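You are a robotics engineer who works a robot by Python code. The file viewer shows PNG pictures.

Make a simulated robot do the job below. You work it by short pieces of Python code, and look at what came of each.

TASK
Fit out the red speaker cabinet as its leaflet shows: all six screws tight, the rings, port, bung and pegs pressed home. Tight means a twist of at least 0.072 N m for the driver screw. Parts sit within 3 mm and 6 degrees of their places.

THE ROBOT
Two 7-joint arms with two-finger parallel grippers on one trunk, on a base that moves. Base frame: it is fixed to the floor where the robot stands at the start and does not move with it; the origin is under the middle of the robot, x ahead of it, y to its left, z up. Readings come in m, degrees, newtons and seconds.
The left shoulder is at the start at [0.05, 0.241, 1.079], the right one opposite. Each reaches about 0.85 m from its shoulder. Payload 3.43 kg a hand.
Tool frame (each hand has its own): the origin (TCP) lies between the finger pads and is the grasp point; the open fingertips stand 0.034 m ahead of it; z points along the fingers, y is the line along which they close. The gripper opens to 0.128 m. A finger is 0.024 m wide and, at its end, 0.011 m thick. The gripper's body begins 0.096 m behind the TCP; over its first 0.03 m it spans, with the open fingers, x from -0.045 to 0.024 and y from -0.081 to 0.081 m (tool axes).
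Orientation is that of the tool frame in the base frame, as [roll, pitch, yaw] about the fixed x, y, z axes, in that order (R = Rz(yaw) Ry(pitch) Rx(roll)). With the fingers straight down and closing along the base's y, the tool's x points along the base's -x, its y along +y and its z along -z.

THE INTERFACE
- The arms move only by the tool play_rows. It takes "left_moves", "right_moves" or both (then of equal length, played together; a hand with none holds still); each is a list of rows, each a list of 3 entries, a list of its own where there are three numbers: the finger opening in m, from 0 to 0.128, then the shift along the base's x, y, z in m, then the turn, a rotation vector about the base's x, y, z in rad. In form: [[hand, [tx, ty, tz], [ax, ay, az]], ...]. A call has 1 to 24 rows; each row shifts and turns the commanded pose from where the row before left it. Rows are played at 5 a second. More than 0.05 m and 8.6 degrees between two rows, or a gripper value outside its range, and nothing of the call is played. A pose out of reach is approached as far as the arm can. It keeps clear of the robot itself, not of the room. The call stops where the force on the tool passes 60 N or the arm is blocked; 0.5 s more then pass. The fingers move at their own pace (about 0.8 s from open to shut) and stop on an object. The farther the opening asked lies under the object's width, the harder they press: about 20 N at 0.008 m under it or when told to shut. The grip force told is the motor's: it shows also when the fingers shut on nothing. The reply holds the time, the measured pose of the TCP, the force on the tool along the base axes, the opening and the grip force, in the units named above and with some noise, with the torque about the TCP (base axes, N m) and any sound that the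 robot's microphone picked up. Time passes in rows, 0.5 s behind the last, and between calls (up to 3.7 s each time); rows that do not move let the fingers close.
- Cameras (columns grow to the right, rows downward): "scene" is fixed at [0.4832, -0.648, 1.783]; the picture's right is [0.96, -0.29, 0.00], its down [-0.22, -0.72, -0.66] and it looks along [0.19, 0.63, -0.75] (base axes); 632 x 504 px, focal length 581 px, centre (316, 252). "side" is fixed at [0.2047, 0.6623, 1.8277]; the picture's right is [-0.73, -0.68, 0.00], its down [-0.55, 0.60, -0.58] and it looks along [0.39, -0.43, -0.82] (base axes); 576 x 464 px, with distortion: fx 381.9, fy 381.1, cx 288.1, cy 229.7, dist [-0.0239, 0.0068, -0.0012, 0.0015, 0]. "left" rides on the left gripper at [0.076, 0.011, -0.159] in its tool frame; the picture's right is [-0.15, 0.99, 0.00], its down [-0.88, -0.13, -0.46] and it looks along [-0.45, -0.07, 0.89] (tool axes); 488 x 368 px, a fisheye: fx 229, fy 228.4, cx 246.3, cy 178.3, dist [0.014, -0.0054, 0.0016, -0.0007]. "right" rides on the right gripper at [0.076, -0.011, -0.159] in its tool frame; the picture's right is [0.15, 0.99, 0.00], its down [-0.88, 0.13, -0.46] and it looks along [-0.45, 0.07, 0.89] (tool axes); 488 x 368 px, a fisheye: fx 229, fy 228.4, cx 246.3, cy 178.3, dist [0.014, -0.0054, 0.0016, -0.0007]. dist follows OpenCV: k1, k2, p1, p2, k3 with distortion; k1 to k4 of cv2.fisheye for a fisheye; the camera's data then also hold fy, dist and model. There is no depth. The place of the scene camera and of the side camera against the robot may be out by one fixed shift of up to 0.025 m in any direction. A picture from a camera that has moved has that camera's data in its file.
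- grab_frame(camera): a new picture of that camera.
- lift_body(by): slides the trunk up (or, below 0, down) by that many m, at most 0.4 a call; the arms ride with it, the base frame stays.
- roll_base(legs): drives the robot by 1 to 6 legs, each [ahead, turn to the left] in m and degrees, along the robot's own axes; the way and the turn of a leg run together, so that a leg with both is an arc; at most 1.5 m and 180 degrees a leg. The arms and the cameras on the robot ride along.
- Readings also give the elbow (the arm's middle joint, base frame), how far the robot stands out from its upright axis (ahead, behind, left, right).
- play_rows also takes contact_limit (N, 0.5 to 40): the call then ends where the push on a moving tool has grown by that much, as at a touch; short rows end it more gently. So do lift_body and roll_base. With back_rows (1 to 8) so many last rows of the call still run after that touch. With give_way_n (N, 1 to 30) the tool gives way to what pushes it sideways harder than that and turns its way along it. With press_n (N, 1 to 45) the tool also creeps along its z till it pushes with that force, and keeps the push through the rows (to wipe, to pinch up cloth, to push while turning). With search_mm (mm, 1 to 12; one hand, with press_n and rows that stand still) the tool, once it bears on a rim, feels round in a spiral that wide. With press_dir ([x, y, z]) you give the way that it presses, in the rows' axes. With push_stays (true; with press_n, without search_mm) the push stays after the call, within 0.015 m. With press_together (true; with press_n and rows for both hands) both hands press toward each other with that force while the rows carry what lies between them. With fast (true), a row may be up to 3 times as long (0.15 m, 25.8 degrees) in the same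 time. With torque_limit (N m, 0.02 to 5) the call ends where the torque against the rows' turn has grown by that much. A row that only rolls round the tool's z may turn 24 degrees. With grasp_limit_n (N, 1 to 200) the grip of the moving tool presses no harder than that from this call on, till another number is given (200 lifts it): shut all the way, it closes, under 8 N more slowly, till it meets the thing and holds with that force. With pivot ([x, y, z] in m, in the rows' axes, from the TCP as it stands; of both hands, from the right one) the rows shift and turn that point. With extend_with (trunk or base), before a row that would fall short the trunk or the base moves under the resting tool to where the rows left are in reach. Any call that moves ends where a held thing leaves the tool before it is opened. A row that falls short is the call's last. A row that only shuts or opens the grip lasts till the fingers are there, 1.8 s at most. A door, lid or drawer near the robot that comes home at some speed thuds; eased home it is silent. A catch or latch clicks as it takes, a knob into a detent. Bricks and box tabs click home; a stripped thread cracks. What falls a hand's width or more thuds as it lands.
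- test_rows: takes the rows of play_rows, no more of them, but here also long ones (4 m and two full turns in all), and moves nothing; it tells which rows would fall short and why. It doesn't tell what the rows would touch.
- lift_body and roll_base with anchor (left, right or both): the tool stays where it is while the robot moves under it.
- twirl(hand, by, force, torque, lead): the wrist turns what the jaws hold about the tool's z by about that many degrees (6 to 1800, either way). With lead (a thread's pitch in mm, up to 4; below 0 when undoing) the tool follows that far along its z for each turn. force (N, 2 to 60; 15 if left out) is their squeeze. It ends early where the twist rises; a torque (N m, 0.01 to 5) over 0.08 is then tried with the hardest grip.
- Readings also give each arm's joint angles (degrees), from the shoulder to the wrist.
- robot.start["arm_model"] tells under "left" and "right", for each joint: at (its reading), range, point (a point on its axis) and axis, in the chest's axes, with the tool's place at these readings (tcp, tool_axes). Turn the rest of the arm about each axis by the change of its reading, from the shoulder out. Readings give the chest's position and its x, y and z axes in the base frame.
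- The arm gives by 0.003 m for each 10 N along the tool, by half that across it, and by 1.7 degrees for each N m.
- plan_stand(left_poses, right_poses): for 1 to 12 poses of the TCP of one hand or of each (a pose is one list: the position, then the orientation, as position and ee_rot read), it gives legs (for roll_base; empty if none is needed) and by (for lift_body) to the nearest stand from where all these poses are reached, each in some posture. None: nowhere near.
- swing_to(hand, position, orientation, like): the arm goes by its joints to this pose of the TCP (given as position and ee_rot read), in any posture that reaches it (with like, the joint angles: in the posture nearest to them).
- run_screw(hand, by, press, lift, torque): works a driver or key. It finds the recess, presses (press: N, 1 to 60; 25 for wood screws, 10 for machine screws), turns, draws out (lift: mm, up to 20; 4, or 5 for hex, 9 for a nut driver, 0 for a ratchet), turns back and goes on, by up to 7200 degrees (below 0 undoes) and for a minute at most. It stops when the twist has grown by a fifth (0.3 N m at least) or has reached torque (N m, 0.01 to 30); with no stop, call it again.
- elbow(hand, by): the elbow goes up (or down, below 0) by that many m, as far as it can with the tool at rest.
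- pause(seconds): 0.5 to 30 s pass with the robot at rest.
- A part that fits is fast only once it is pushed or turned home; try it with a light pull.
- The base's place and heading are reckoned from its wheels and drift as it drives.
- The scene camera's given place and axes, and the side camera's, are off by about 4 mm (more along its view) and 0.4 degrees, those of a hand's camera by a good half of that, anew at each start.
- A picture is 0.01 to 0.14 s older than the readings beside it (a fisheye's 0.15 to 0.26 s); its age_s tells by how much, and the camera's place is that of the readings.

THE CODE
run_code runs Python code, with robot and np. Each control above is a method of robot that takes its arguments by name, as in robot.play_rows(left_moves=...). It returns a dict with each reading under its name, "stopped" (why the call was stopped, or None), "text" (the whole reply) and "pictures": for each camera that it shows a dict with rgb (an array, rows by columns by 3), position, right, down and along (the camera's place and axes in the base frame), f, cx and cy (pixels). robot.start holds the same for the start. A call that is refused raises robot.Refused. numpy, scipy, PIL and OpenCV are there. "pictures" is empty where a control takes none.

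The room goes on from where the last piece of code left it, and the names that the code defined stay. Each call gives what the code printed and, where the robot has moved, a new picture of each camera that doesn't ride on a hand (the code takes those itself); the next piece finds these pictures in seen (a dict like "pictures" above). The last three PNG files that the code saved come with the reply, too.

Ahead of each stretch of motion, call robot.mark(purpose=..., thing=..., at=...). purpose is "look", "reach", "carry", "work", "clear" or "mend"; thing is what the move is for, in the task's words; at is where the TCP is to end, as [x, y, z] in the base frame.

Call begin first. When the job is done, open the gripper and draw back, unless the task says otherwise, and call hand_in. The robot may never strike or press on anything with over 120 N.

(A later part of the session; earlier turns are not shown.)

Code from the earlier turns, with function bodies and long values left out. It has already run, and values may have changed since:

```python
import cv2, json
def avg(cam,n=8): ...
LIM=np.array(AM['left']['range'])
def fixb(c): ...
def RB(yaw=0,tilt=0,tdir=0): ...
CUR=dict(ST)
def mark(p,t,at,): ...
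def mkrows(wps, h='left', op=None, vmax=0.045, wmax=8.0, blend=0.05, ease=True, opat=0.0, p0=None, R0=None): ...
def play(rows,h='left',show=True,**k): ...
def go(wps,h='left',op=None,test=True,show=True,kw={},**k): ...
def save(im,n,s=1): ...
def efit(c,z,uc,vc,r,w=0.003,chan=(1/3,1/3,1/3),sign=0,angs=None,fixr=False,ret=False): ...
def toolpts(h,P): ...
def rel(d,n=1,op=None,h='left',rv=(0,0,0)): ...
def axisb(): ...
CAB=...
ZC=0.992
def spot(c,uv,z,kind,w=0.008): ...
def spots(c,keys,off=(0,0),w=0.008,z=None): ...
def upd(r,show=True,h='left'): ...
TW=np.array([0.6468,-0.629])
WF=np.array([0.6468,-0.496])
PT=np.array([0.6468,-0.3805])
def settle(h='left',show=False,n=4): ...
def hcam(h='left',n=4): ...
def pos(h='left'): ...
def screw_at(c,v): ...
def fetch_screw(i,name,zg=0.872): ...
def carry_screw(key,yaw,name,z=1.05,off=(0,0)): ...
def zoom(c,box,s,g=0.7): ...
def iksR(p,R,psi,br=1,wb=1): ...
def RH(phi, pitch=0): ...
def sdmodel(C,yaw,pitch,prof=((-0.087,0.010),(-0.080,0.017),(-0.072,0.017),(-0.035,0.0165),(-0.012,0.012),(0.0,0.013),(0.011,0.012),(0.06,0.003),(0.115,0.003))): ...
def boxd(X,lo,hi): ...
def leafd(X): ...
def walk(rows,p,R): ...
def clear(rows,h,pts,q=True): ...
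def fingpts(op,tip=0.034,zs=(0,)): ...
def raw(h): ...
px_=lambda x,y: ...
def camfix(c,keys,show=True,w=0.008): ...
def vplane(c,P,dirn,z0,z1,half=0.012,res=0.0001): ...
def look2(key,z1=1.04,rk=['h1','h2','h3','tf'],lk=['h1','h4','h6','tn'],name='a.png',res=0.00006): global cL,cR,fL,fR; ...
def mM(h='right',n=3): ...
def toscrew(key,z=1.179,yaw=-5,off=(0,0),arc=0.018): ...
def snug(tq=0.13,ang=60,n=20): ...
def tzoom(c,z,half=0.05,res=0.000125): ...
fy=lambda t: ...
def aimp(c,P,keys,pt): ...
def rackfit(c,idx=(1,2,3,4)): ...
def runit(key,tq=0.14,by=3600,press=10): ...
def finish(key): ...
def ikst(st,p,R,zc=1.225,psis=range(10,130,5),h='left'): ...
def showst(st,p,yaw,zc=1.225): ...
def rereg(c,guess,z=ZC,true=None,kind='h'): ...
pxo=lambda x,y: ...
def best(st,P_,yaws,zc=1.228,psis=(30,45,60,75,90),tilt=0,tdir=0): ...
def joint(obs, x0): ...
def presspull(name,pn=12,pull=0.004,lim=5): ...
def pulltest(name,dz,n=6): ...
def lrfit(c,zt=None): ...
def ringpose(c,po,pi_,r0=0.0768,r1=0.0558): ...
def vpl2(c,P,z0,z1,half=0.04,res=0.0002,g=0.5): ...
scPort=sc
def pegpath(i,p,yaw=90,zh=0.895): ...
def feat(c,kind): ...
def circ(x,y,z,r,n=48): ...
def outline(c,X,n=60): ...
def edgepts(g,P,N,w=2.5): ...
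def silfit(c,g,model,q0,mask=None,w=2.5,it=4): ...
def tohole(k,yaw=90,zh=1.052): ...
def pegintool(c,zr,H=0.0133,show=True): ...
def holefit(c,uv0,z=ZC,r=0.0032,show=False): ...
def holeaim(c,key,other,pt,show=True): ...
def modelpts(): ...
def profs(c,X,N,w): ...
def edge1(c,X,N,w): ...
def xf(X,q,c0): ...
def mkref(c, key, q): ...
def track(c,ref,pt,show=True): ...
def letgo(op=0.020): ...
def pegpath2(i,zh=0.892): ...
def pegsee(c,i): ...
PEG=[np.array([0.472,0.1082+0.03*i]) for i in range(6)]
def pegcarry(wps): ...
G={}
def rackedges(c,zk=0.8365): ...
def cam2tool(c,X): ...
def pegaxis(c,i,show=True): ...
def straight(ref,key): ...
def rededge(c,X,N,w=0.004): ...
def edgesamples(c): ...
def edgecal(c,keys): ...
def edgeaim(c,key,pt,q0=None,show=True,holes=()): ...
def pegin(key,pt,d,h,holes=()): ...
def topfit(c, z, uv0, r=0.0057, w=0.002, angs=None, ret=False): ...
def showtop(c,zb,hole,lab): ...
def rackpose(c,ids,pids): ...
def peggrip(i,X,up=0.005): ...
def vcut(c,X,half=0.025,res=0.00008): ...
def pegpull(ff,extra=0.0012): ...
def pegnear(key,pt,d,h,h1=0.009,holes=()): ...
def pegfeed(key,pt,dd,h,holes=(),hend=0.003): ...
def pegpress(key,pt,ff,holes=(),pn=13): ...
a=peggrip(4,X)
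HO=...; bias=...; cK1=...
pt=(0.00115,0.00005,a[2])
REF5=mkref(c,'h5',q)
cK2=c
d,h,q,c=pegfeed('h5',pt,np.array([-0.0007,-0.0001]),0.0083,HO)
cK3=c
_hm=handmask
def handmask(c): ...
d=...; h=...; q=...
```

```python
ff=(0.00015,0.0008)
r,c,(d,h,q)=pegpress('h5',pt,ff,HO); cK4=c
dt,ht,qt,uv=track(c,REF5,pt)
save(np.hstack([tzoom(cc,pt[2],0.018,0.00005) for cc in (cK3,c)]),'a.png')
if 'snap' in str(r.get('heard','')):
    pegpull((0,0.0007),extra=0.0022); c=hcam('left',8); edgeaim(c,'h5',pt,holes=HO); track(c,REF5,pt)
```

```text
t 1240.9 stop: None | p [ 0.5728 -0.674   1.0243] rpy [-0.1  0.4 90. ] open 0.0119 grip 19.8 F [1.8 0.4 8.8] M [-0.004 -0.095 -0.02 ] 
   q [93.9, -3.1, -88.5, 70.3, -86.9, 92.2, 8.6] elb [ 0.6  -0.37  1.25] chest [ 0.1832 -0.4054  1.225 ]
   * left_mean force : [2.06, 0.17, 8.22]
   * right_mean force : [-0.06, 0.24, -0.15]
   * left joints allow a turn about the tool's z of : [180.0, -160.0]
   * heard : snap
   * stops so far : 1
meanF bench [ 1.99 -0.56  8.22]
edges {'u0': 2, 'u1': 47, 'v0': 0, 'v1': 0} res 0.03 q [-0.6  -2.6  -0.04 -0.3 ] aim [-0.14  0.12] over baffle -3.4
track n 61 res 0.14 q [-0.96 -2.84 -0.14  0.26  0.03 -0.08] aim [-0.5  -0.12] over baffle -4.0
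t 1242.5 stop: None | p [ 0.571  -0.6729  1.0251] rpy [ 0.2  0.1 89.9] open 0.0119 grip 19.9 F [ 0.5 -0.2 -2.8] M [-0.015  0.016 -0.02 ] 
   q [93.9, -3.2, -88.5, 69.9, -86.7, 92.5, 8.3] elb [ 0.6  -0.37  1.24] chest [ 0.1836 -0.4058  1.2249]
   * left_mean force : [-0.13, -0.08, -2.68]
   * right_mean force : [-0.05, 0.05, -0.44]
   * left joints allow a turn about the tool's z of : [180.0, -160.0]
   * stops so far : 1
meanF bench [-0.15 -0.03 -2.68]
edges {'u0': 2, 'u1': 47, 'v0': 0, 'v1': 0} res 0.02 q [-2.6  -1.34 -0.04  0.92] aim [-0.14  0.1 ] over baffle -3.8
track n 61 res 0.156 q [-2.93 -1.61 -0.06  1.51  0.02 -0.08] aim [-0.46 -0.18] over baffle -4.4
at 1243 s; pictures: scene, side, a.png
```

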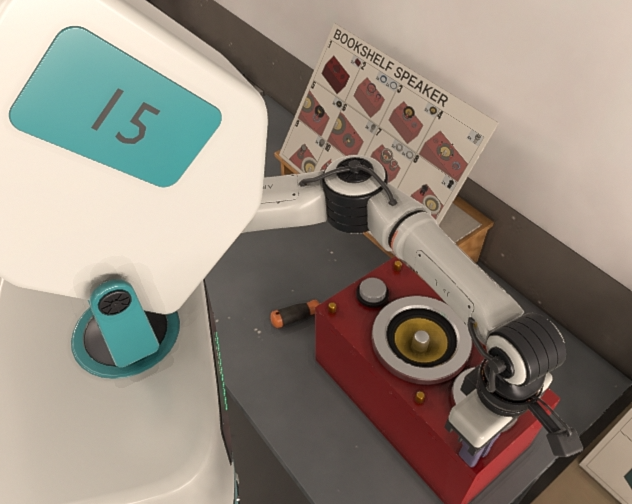

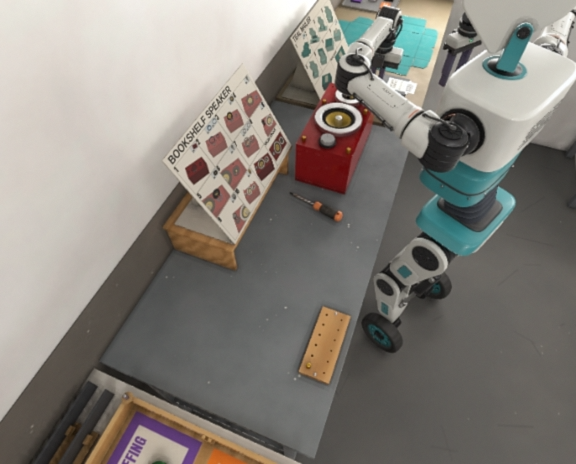

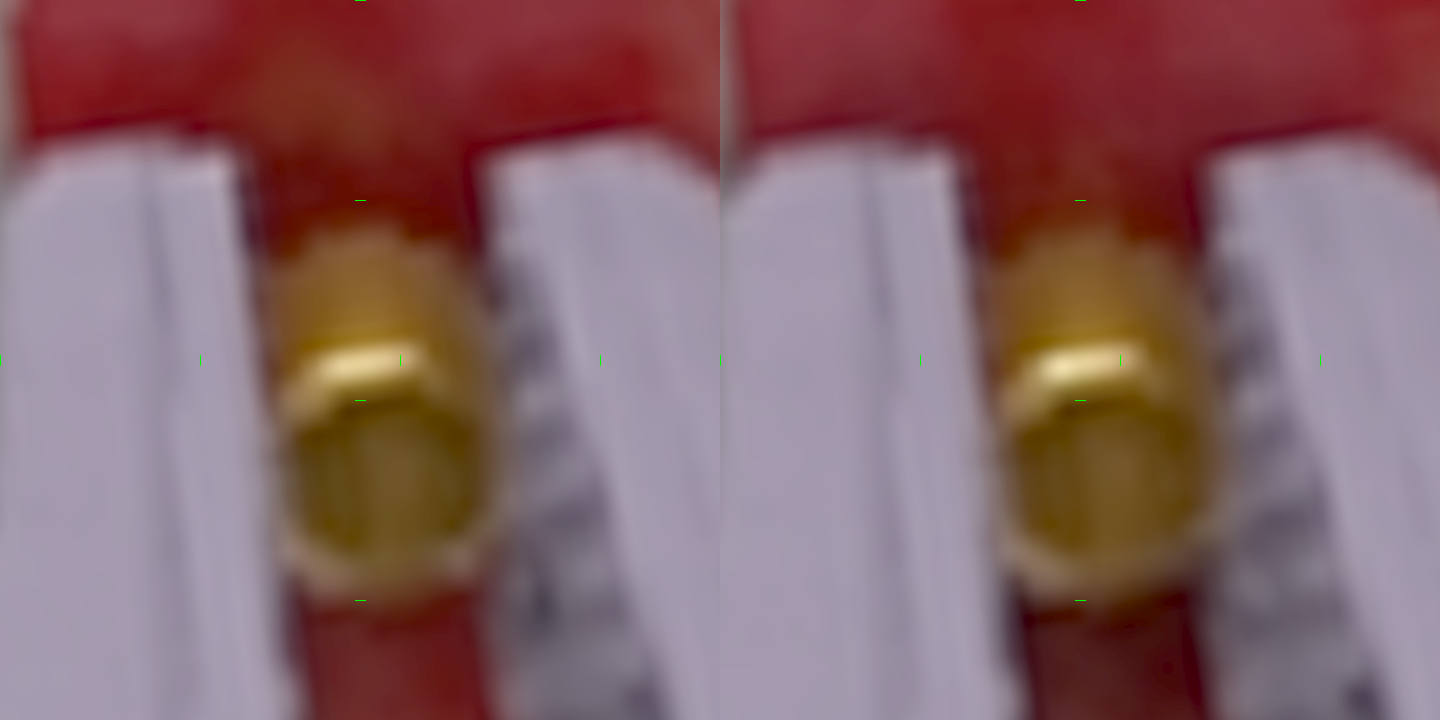

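```python
letgo(0.019)
p=pos()
wps=[((p[0],p[1],1.065),None),((0.59,-0.5,1.078),RB(90)),((0.60,-0.23,1.065),RB(90)),((0.53,PEG[5][1]-0.03,0.95),RB(90)),((*PEG[5],0.915),RB(90)),((*PEG[5],0.892),RB(90))]
mark('reach','pegs',wps[-1][0])
r=go(wps,op=0.024,opat=1.0)
c=settle(n=6); cL0=c
X=rackpose(c,(2,3,4,5),(2,3,4))(5); print(X)
save(zoom(c,(170,30,330,220),4.5),'b.png')
sc=fixb(avg('scene',16))
o=spots(scPort,['h1','h2','h3','h4','h5'],w=0.012)
save(np.hstack([showtop(sc,ZC,o[k],k+' scene') for k in o]),'a.png')
print(CUR['robot x, y, heading'],CUR['stands out'],axisb())
```

```text
t 1249.6 stop: None | p [0.4722 0.2572 0.8928] rpy [-0.1  0.  90.5] open 0.0237 grip 0.0 F [-0.3  1.   0.5] M [ 0.007  0.019 -0.04 ] 
   q [99.0, 138.1, -106.4, 79.3, -94.8, 78.5, -121.8] elb [0.23 0.08 1.19] chest [ 0.1842 -0.4051  1.227 ]
   * left joints allow a turn about the tool's z of : [50.0, -300.0]
   * stops so far : 1
[-0.09 -0.04 -0.04 -0.06 -0.08  0.04  0.01  0.02  0.06 -0.1   0.16  0.06 -0.02  0.08] [0.4298 0.1072 0.0017 0.8371]
[0.4716 0.2573 0.8371]
h1 scene top off [ 0.4  -0.66] r 5.76 45
h2 scene top off [ 0.29 -1.04] r 5.85 44
h3 scene top off [0.   0.18] r 5.56 45
h4 scene top off [ 0.16 -0.36] r 5.57 45
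h5 scene top off [ 0.07 -0.52] r 5.65 45
[0.3041, -0.3127, -4.5] [0.351, 0.28, 0.771, 0.6] (array([ 0.1823, -0.4044]), np.float64(-25.062567187910485))
at 1250 s; pictures: scene, side, b.png, a.png
```

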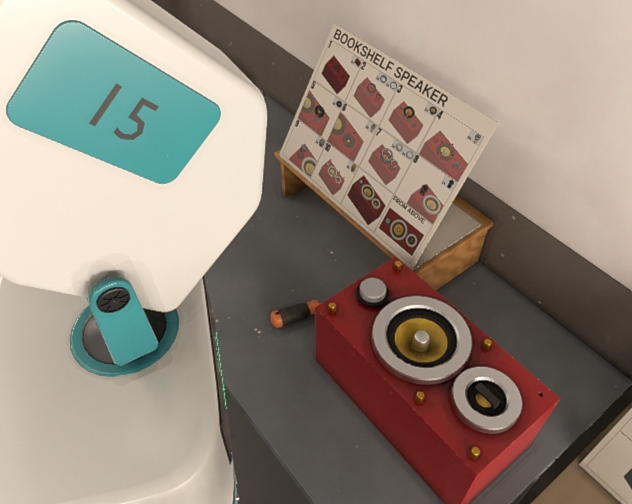

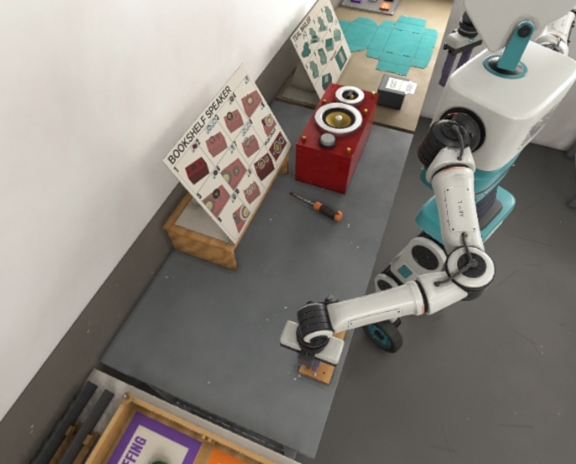

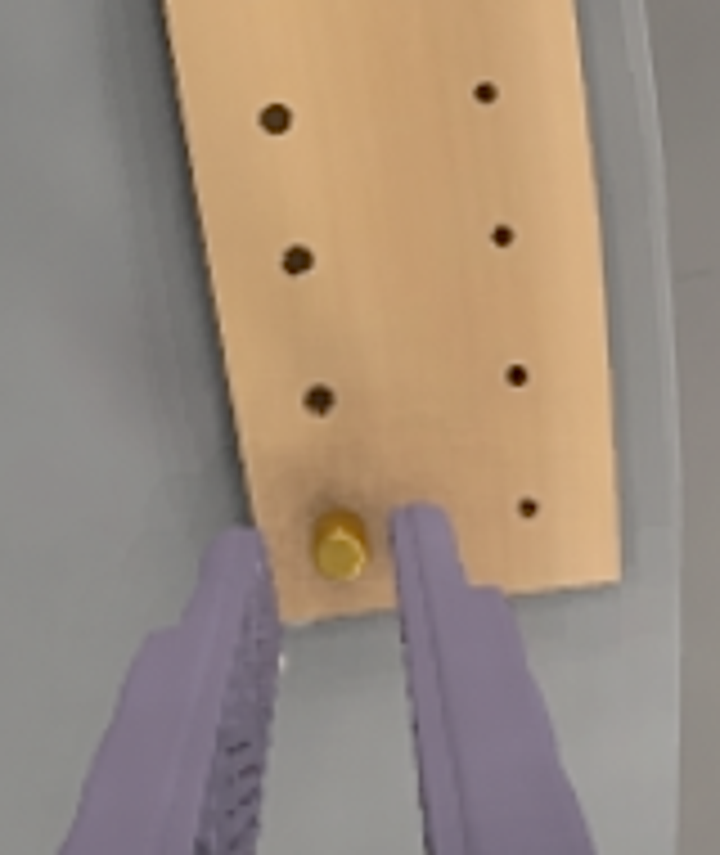

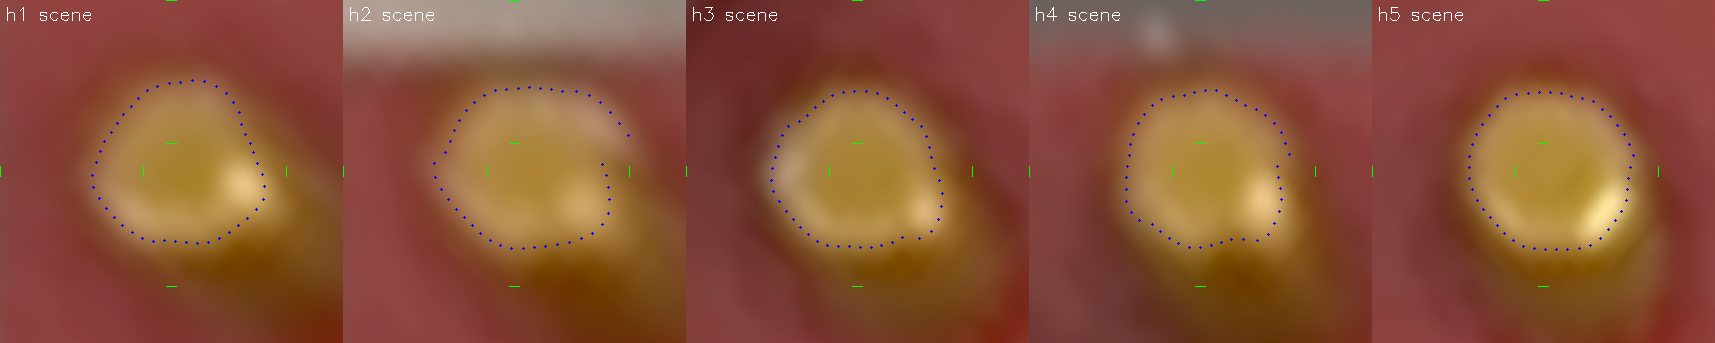

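```python
a=peggrip(5,X)
p=pos(); H=np.array(CAB['h6'])+[-0.001,0.0]
wps=[((p[0],p[1],0.925),RB(90)),((0.54,p[1]-0.07,0.965),RB(90)),((0.63,-0.23,1.082),RB(90)),((0.69,-0.55,1.088),RB(90)),((*H,1.075),RB(90)),((*H,1.024),RB(90))]
rows=mkrows(wps,vmax=0.05); print(len(rows),robot.test_rows(left_moves=rows[:24])['text']); print(LIM)
for hd in (-25,-31,-33): showst((0.186,-0.403,hd),np.r_[CAB['h6'],1.06],90)
save(zoom(cK1,(300,90,488,330),4),'a.png')
```

```text
[-0.06 -0.01 -0.02 -0.01  0.09  0.04 -0.07 -0.03 -0.02 -0.07  0.13  0.06 -0.05  0.02] [ 0.4289  0.1082 -0.0002  0.8346]
peg in tool [-0.03 -0.12 37.53]
t 1252.8 stop: None | p [0.4708 0.2582 0.872 ] rpy [-0.1 -0.  89.9] open 0.0117 grip 19.6 F [-0.3 -0.6 -0.3] M [ 0.006 -0.013 -0.04 ] 
   q [101.1, 137.8, -109.2, 77.9, -95.8, 76.8, -122.8] elb [0.23 0.08 1.18] chest [ 0.1857 -0.4056  1.2265]
   * left_mean force : [0.17, -0.17, -0.04]
   * right_mean force : [0.14, -0.18, -0.07]
   * left joints allow a turn about the tool's z of : [50.0, -300.0]
   * stops so far : 1
[ 0.02 -0.06 -0.    0.05 -0.13  0.13  0.1  -0.1  -0.04 -0.04  0.09  0.03 -0.03 -0.02] [0.4289 0.1083 0.0009 0.836 ]
peg in tool [-0.13  0.12 35.97]
24 every row is in reach
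[[ -66.  170.]
 [ -23.  147.]
 [-147.  147.]
 [   2.  144.]
 [-164.  164.]
 [-115.  115.]
 [-172.  172.]]
(0.186, -0.403, -25) [ 0.72  -0.673  1.06 ] 90 -> ([45, 50, 55, 60, 65, 70, 75, 80, 85, 90, 95, 100, 105, 110, 115, 120, 125], (60, 1, [101, -19, -116, 14, -59, 93, -34], 4))
(0.186, -0.403, -31) [ 0.72  -0.673  1.06 ] 90 -> ([30, 35, 40, 45, 50, 55, 60, 65, 70, 75, 80, 85, 90, 95, 100, 105, 110, 115, 120, 125], (70, 1, [103, 0, -107, 41, -69, 90, -20], 23))
(0.186, -0.403, -33) [ 0.72  -0.673  1.06 ] 90 -> ([35, 40, 45, 50, 55, 60, 65, 70, 75, 80, 85, 90, 95, 100, 105, 110, 115, 120, 125], (65, 1, [106, 4, -112, 46, -64, 87, -18], 26))
at 1253 s; pictures: scene, side, a.png
```

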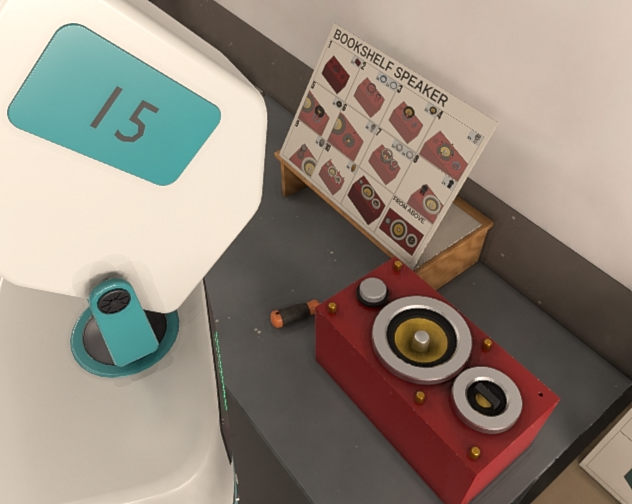

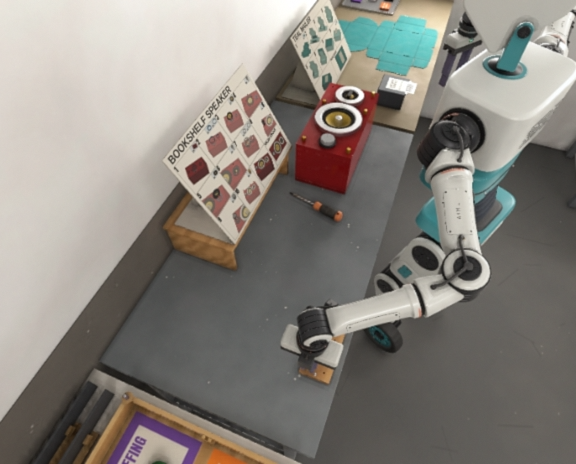

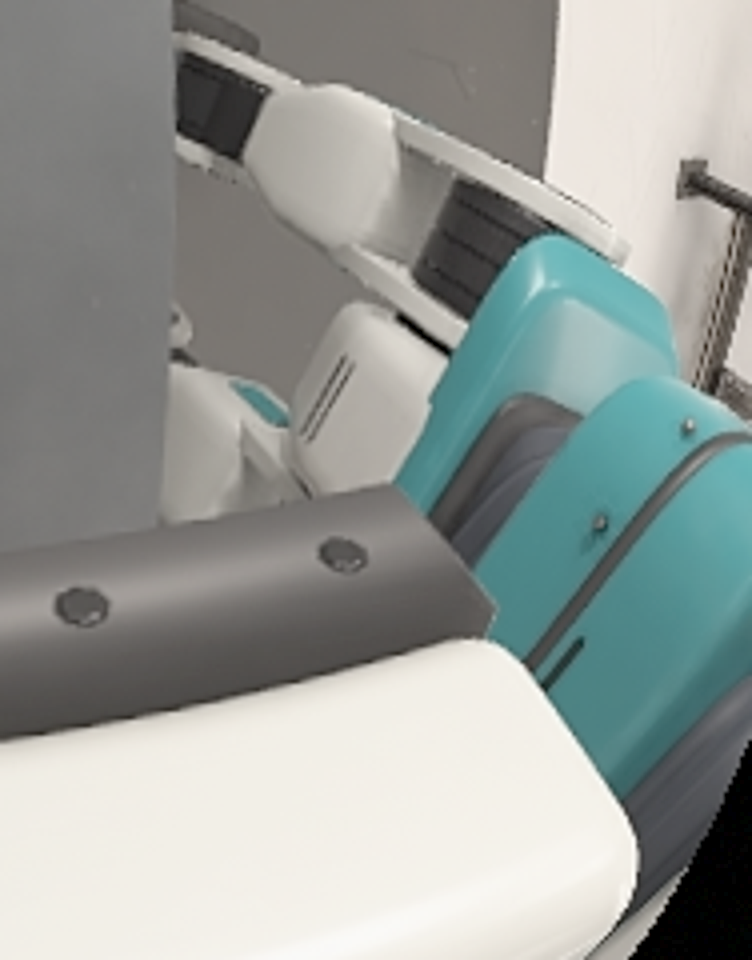

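```python
if CUR['left_opening']>0.008:
    p=pos()
    wps=[((p[0],p[1],0.925),RB(90)),((0.54,p[1]-0.07,0.965),RB(90)),((0.60,-0.15,1.075),RB(95))]
    mark('carry','pegs',np.r_[CAB['h6'],1.06])
    r=play(rel((0,0,0.004),1)+rel((0,0,0.010),2),contact_limit=6,show=False)
    if not r['stopped']:
        r=go(wps,show=False)
        r=upd(robot.roll_base(legs=[[0,-5.0]])); print(axisb())
        c=hcam('left',6); save(zoom(c,(0,0,488,368),2),'b.png')
```

```text
t 1257.8 stop: None | p [ 0.6216 -0.1872  1.0736] rpy [ 0.5  0.1 89.7] open 0.0117 grip 20.5 F [-0.1 -0.3  0.6] M [-0.022 -0.002  0.01 ] 
   q [92.4, 100.2, -73.2, 131.6, -77.0, 104.6, -27.0] elb [0.47 0.06 1.23] chest [ 0.1859 -0.4051  1.2264]
   * stops so far : 1
(array([ 0.1837, -0.4036]), np.float64(-30.162567187910483))
at 1258 s; pictures: scene, side, b.png
```

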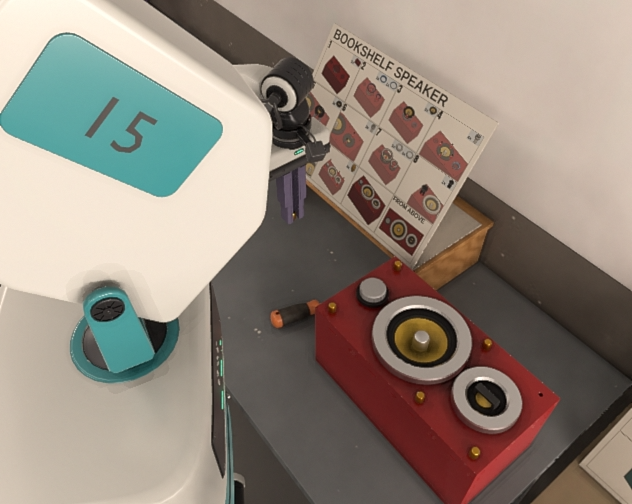

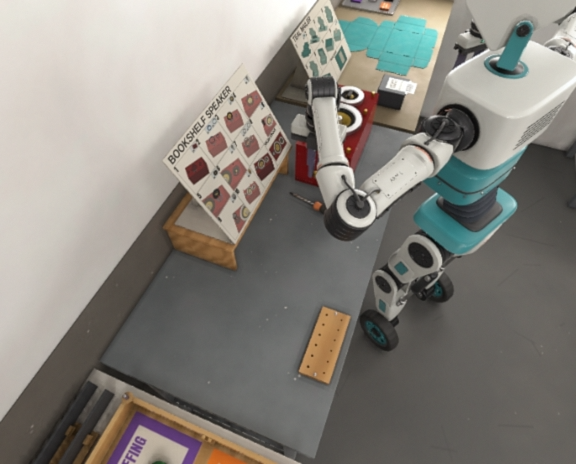

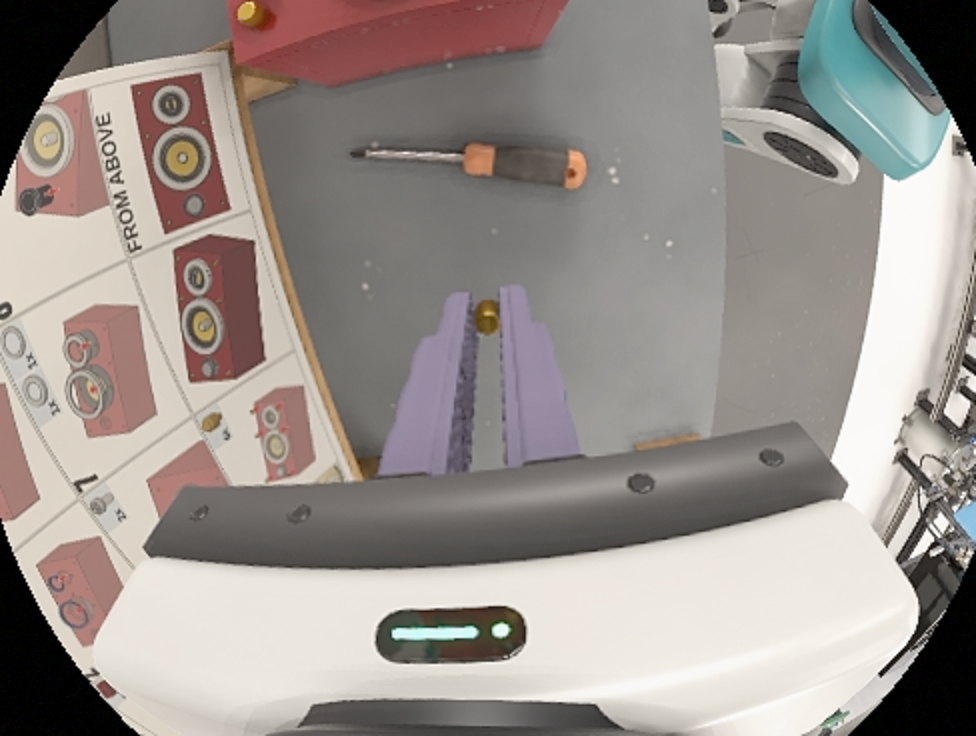

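```python
H=np.array(CAB['h6'])+[-0.001,0.0]
wps=[((0.65,-0.33,1.088),RB(70)),((0.70,-0.58,1.088),RB(25)),((*H,1.083),RB(10)),((*H,ZC+a[2]+0.031),RB(10))]
mark('carry','pegs',wps[-1][0]); r=go(wps)
c=settle(n=8); cL1=c; pt=(a[0]+0.00065,0.00005,a[2])
save(zoom(c,(0,0,488,368),2),'b.png'); save(np.hstack([tzoom(G['grip5'],a[2],0.02,0.00006),tzoom(c,a[2],0.02,0.00006)]),'a.png')
handmask=_hm
d,h,q=edgeaim(c,'h6',pt); d,h,q=edgeaim(c,'h6',pt,q0=q)
hh=holefit(c,spot(c,np.array(CAB['h6'])+q[:2],ZC+q[3],'h',0.006),z=ZC+q[3],show=True); d1=hh-toolpts('left',pt)[:2]; print('hole aim',np.round(d1*1000,2)); pegintool(c,a[2]); pegintool(G['grip5'],a[2])
```

```text
t 1260.7 stop: None | p [ 0.7196 -0.6736  1.0588] rpy [ 0.1 -0.  10. ] open 0.0117 grip 20.2 F [-0.  -0.4 -0.1] M [ 0.    0.   -0.01] 
   q [94.8, -0.8, -83.7, 40.2, -91.7, 97.7, -98.7] elb [ 0.6  -0.4   1.26] chest [ 0.1858 -0.4054  1.2263]
   * left joints allow a turn about the tool's z of : [70.0, -270.0]
   * stops so far : 1
edges {'u0': 28, 'u1': 69, 'v0': 23, 'v1': 71} res 0.04 q [-1.06 -2.16 -0.1   2.33] aim [ 0.29 -1.23] over baffle 28.9
edges {'u0': 28, 'u1': 69, 'v0': 23, 'v1': 71} res 0.04 q [-1.08 -2.16 -0.11  2.37] aim [ 0.27 -1.23] over baffle 28.9
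hole [ 719.13 -675.09    2.9 ] 36
hole aim [ 0.18 -1.47]
peg in tool [-0.5  -0.97  5.26] 0.25 60
peg in tool [-0.62 -0.56  5.38] 0.12 60
at 1261 s; pictures: scene, side, b.png, a.png
```

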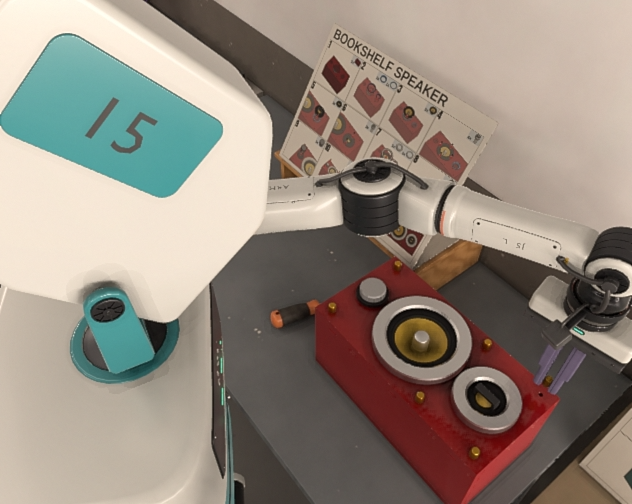

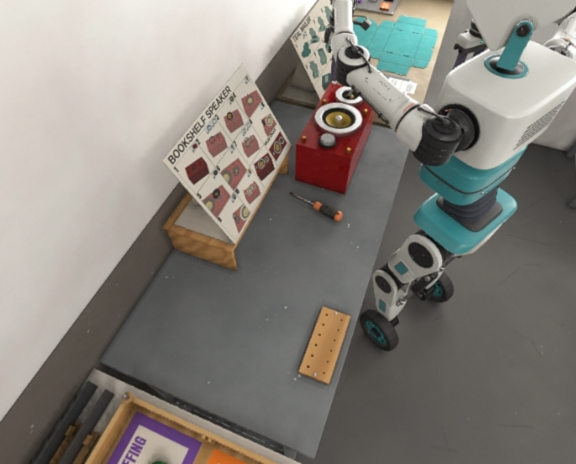

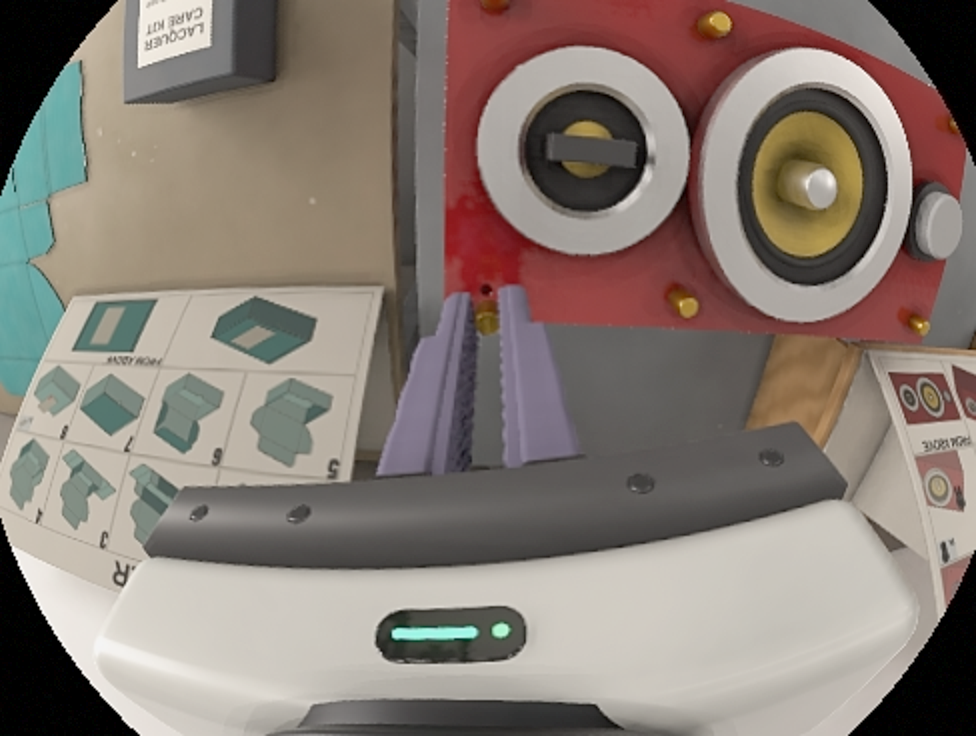

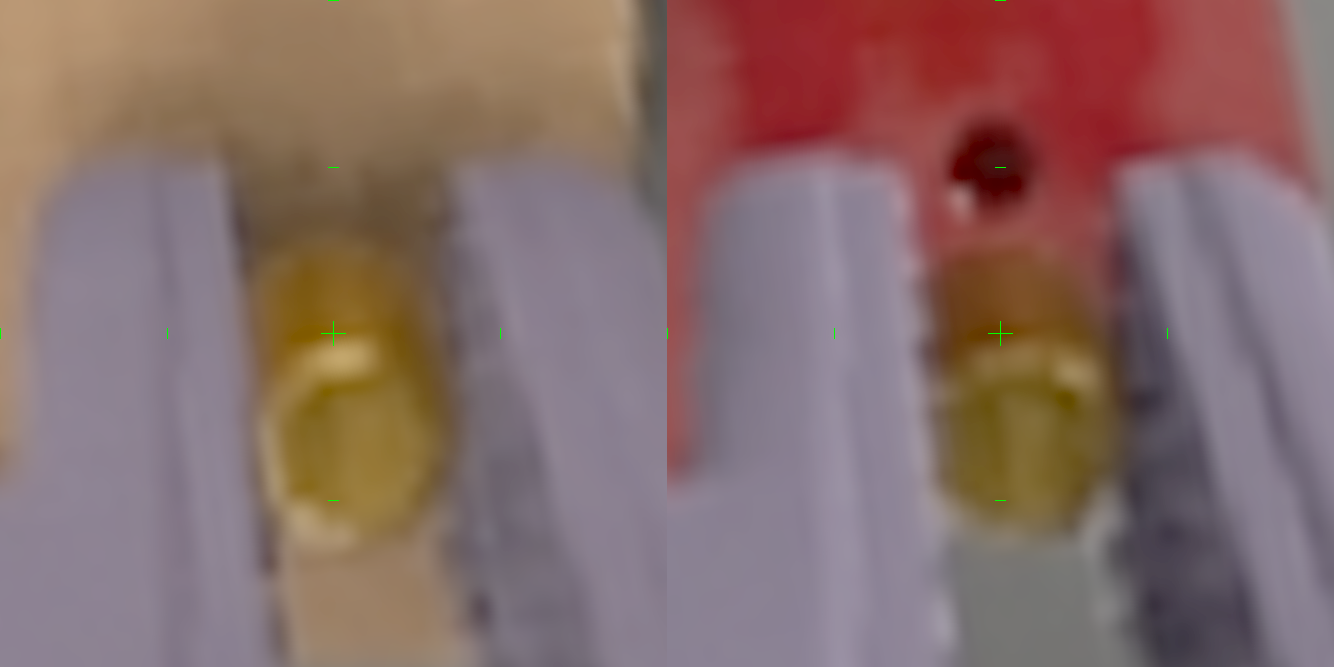

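```python
HO=(); bias=np.array([-0.00004,-0.0001])
d,h,q,c=pegnear('h6',pt,d+bias+[0,-0.0002],h); print('with bias',np.round((d+bias)*1000,2)); cL2=c
```

```text
t 1262.6 stop: None | p [ 0.7198 -0.6747  1.0384] rpy [ 0.1  0.  10. ] open 0.0117 grip 20.2 F [ 0.  -0.4 -0.1] M [ 0.015 -0.016 -0.03 ] 
   q [93.0, -0.6, -84.3, 40.7, -92.2, 96.0, -98.4] elb [ 0.6  -0.4   1.24] chest [ 0.1858 -0.4055  1.2263]
   * left joints allow a turn about the tool's z of : [70.0, -270.0]
   * stops so far : 1
edges {'u0': 5, 'u1': 66, 'v0': 17, 'v1': 65} res 0.05 q [-0.59 -1.74 -0.14  0.8 ] aim [0.38 0.16] over baffle 9.8
with bias [0.34 0.06]
at 1263 s; pictures: scene, side
```

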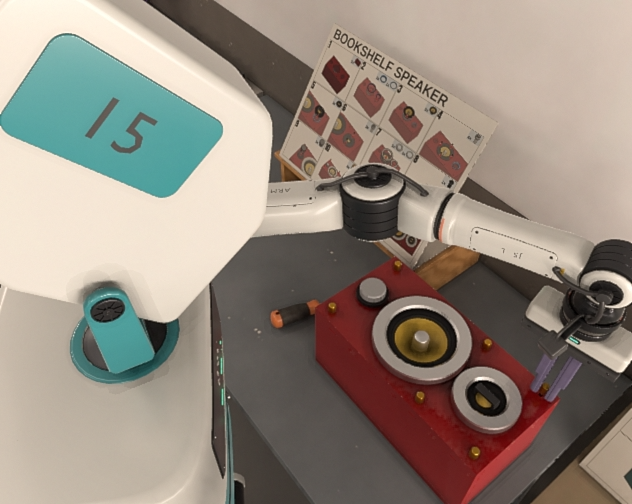

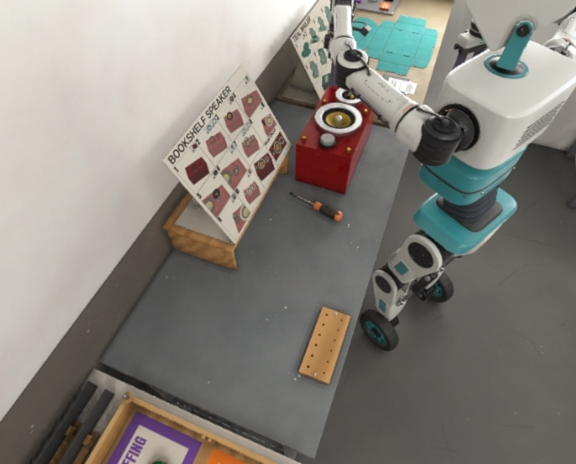

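```python
d,h,q,c=pegfeed('h6',pt,(d+bias)*0.8,h); print('with bias',np.round((d+bias)*1000,2)); cL3=c
save(np.hstack([tzoom(cc,pt[2],0.018,0.00005) for cc in (cL2,c)]),'a.png')
```

```text
t 1265.7 stop: None | p [ 0.7203 -0.6757  1.0333] rpy [ 0.1  0.1 10. ] open 0.0117 grip 19.6 F [ 0.3 -0.3  2.2] M [ 0.001 -0.054 -0.02 ] 
   q [92.5, -0.5, -84.6, 40.9, -92.5, 95.4, -98.4] elb [ 0.61 -0.4   1.24] chest [ 0.1857 -0.4055  1.2263]
   * left_mean force : [-0.25, -0.37, 0.79]
   * right_mean force : [-0.14, 0.03, -0.14]
   * left joints allow a turn about the tool's z of : [70.0, -270.0]
   * stops so far : 1
meanF bench [-0.36 -0.26  0.79]
edges {'u0': 0, 'u1': 66, 'v0': 12, 'v1': 64} res 0.05 q [-0.94 -3.06 -0.11  1.38] aim [-0.35 -0.  ] over baffle 4.0
with bias [-0.39 -0.1 ]
at 1266 s; pictures: scene, side, a.png
```

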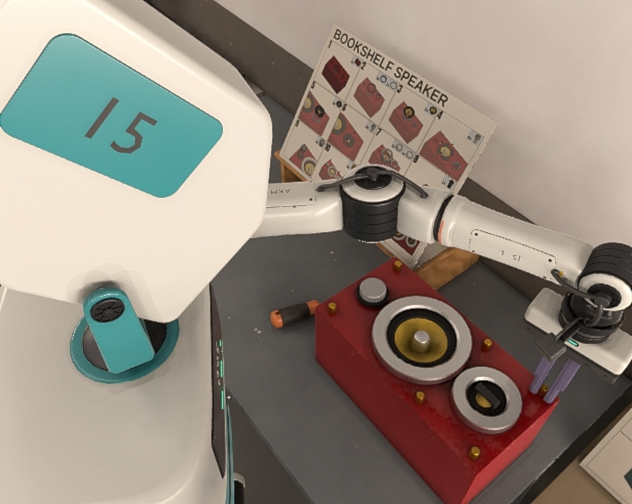

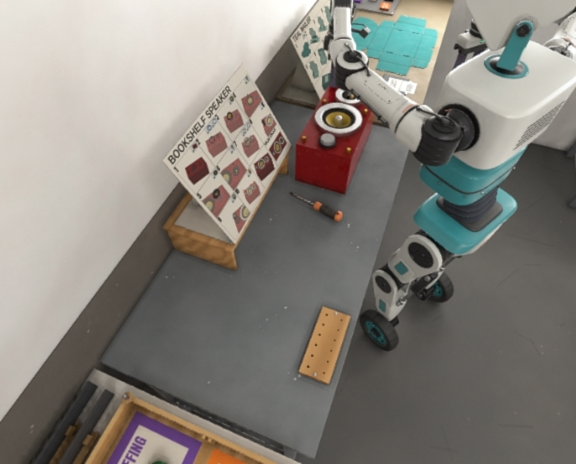

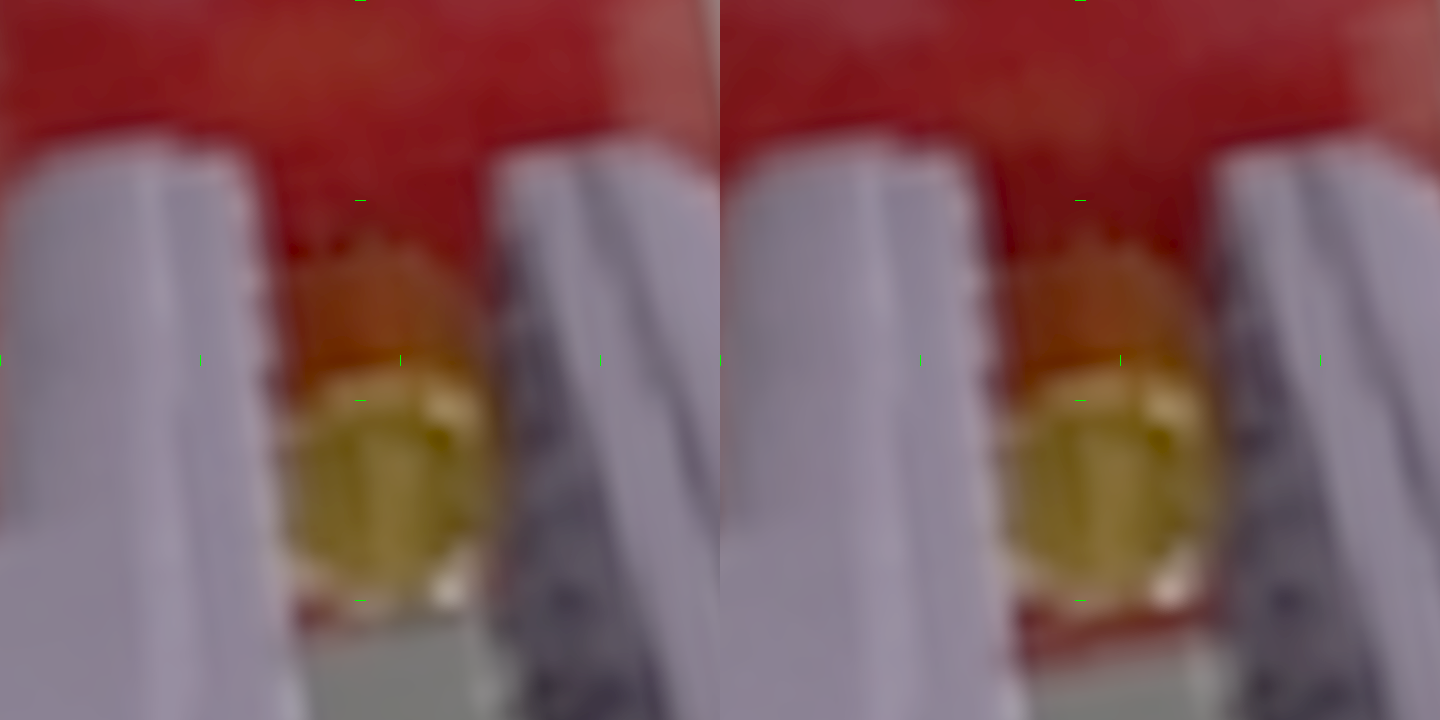

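```python
ff=(-0.0001,0.00065)
r,c,(d,h,q)=pegpress('h6',pt,ff); cL4=c
save(np.hstack([tzoom(cc,pt[2],0.018,0.00005) for cc in (cL3,c)]),'a.png')
if 'snap' in str(r.get('heard','')):
    pegpull((0,0.0007),extra=0.0026); c=hcam('left',8); edgeaim(c,'h6',pt)
```

```text
t 1267.5 stop: None | p [ 0.7192 -0.6738  1.0246] rpy [-0.2 -0.2 10. ] open 0.0117 grip 19.8 F [ 0.8 -1.9  9.2] M [-0.068 -0.039  0.02 ] 
   q [91.7, 0.1, -84.8, 42.1, -92.9, 94.4, -97.8] elb [ 0.61 -0.39  1.24] chest [ 0.1843 -0.4053  1.2264]
   * left_mean force : [2.15, -0.44, 8.59]
   * right_mean force : [-0.3, -0.26, -0.31]
   * left joints allow a turn about the tool's z of : [70.0, -270.0]
   * heard : snap
   * stops so far : 1
meanF bench [ 1.86 -1.17  8.59]
edges {'u0': 0, 'u1': 64, 'v0': 4, 'v1': 61} res 0.05 q [-1.86 -1.28 -0.14  0.55] aim [-0.33 -0.02] over baffle -3.9
t 1269.1 stop: None | p [ 0.7198 -0.6754  1.0244] rpy [-0.2 -0.1 10. ] open 0.0117 grip 19.9 F [ 1.7 -2.6 -2.3] M [-0.063 -0.083  0.02 ] 
   q [91.7, 0.3, -84.8, 42.5, -92.7, 94.5, -97.6] elb [ 0.61 -0.39  1.24] chest [ 0.184  -0.4066  1.2265]
   * left_mean force : [2.49, -1.84, -2.69]
   * right_mean force : [0.13, -0.04, 0.26]
   * left joints allow a turn about the tool's z of : [70.0, -270.0]
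   * stops so far : 1
meanF bench [ 1.69 -2.6  -2.69]
edges {'u0': 0, 'u1': 64, 'v0': 4, 'v1': 61} res 0.05 q [-1.3  -2.91 -0.2   0.79] aim [-0.35 -0.05] over baffle -4.3
at 1269 s; pictures: scene, side, a.png
```

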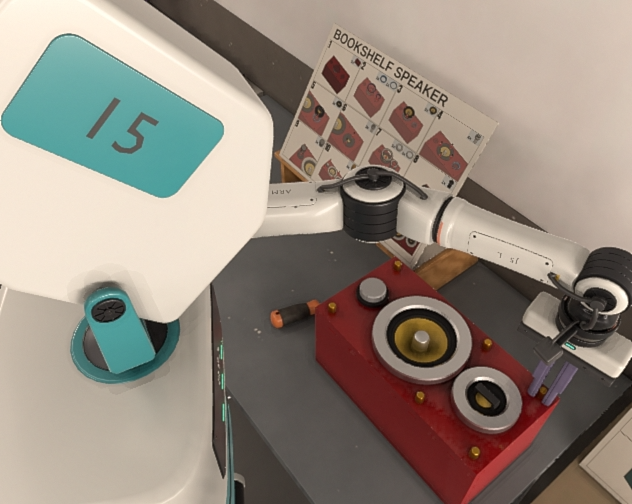

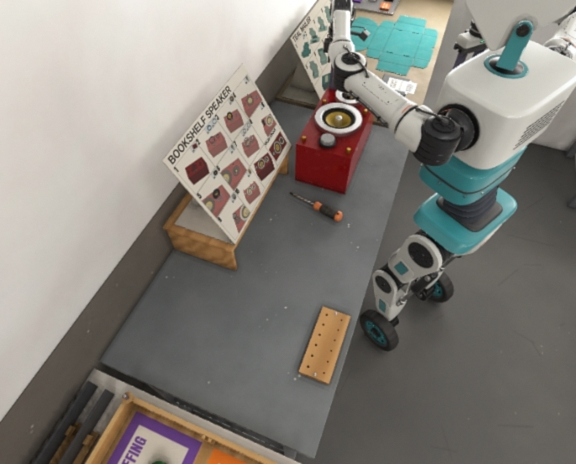

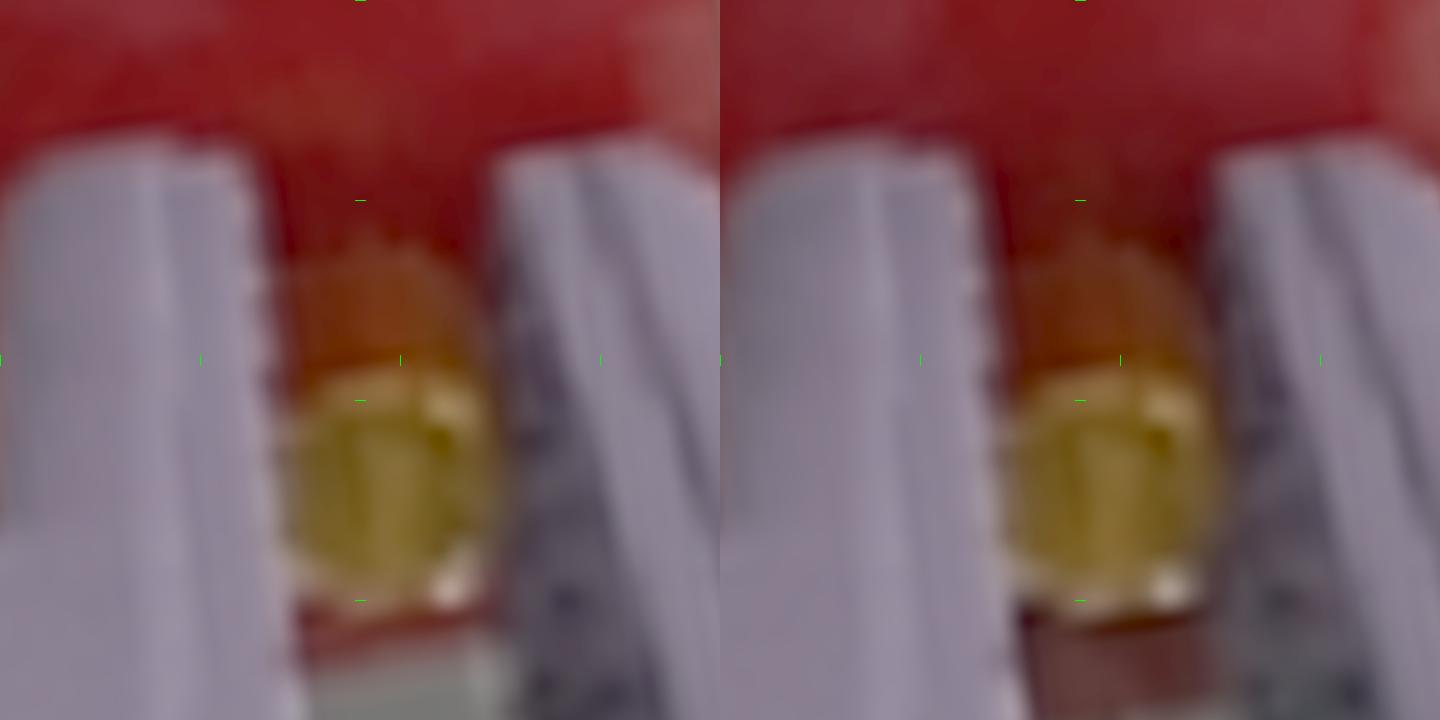

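```python
letgo(0.020)
p=pos(); wps=[((p[0],p[1],1.07),None),((0.69,-0.53,1.13),RB(10))]
mark('clear','red speaker cabinet',wps[-1][0]); r=go(wps,op=0.06,opat=1.0)
c=settle(n=12); cF=c
save(zoom(c,(0,0,488,368),2.4),'a.png')
d,h,q=edgeaim(c,'h4',(0,0,0)); d,h,q=edgeaim(c,'h4',(0,0,0),q0=q); zb=ZC+q[3]
W=lambda P:xf(np.r_[P,ZC][None],np.r_[q,0,0],np.r_[CAB['h4'],ZC])[0][:2]
for nm,C,rr,z in (('large ring',WF,0.077,0.014),('small ring',TW,0.049,0.014),('bung',PT,0.021,0.019)):
    e=efit(c,zb+z,*W(C),rr); print(nm,np.round((e[:2]-W(C))*1000,2),np.round(e[2:],4))
save(np.hstack([showtop(c,zb,W(CAB[k]),k)[40:300,40:300] for k in ('h1','h2','h3','h4','h5','h6')]),'b.png')
```

```text
t 1272.5 stop: None | p [ 0.6874 -0.5308  1.1298] rpy [-0.2  0.1  9.9] open 0.0597 grip 0.0 F [-0.6  0.2  0.5] M [-0.013 -0.006  0.02 ] 
   q [103.9, 30.0, -84.9, 84.8, -78.9, 102.7, -83.1] elb [ 0.65 -0.24  1.29] chest [ 0.1846 -0.4047  1.2258]
   * left joints allow a turn about the tool's z of : [90.0, -260.0]
   * stops so far : 1
edges {'u0': 163, 'u1': 62, 'v0': 71, 'v1': 7} res 0.03 q [-2.12 -0.16 -0.11  2.05] aim [ 29.45 -37.56] over baffle 137.0
edges {'u0': 163, 'u1': 62, 'v0': 71, 'v1': 6} res 0.03 q [-2.12 -0.16 -0.11  2.07] aim [ 29.44 -37.56] over baffle 137.0
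large ring [0.07 0.  ] [ 0.077   0.1948 90.    ]
small ring [ 0.33 -0.36] [ 0.0489  0.145  90.    ]
bung [ 0.   -0.14] [ 0.0218  0.1537 82.    ]
h1 top off [-0.24 -0.22] r 5.25 45
h2 top off [ 0.11 -1.24] r 5.43 45
h3 top off [ 0.16 -0.31] r 5.17 45
h4 top off [-0.19 -0.67] r 5.27 45
h5 top off [ 0.05 -0.31] r 5.22 45
h6 top off [-0.62  0.12] r 5.19 45
at 1273 s; pictures: scene, side, a.png, b.png
```

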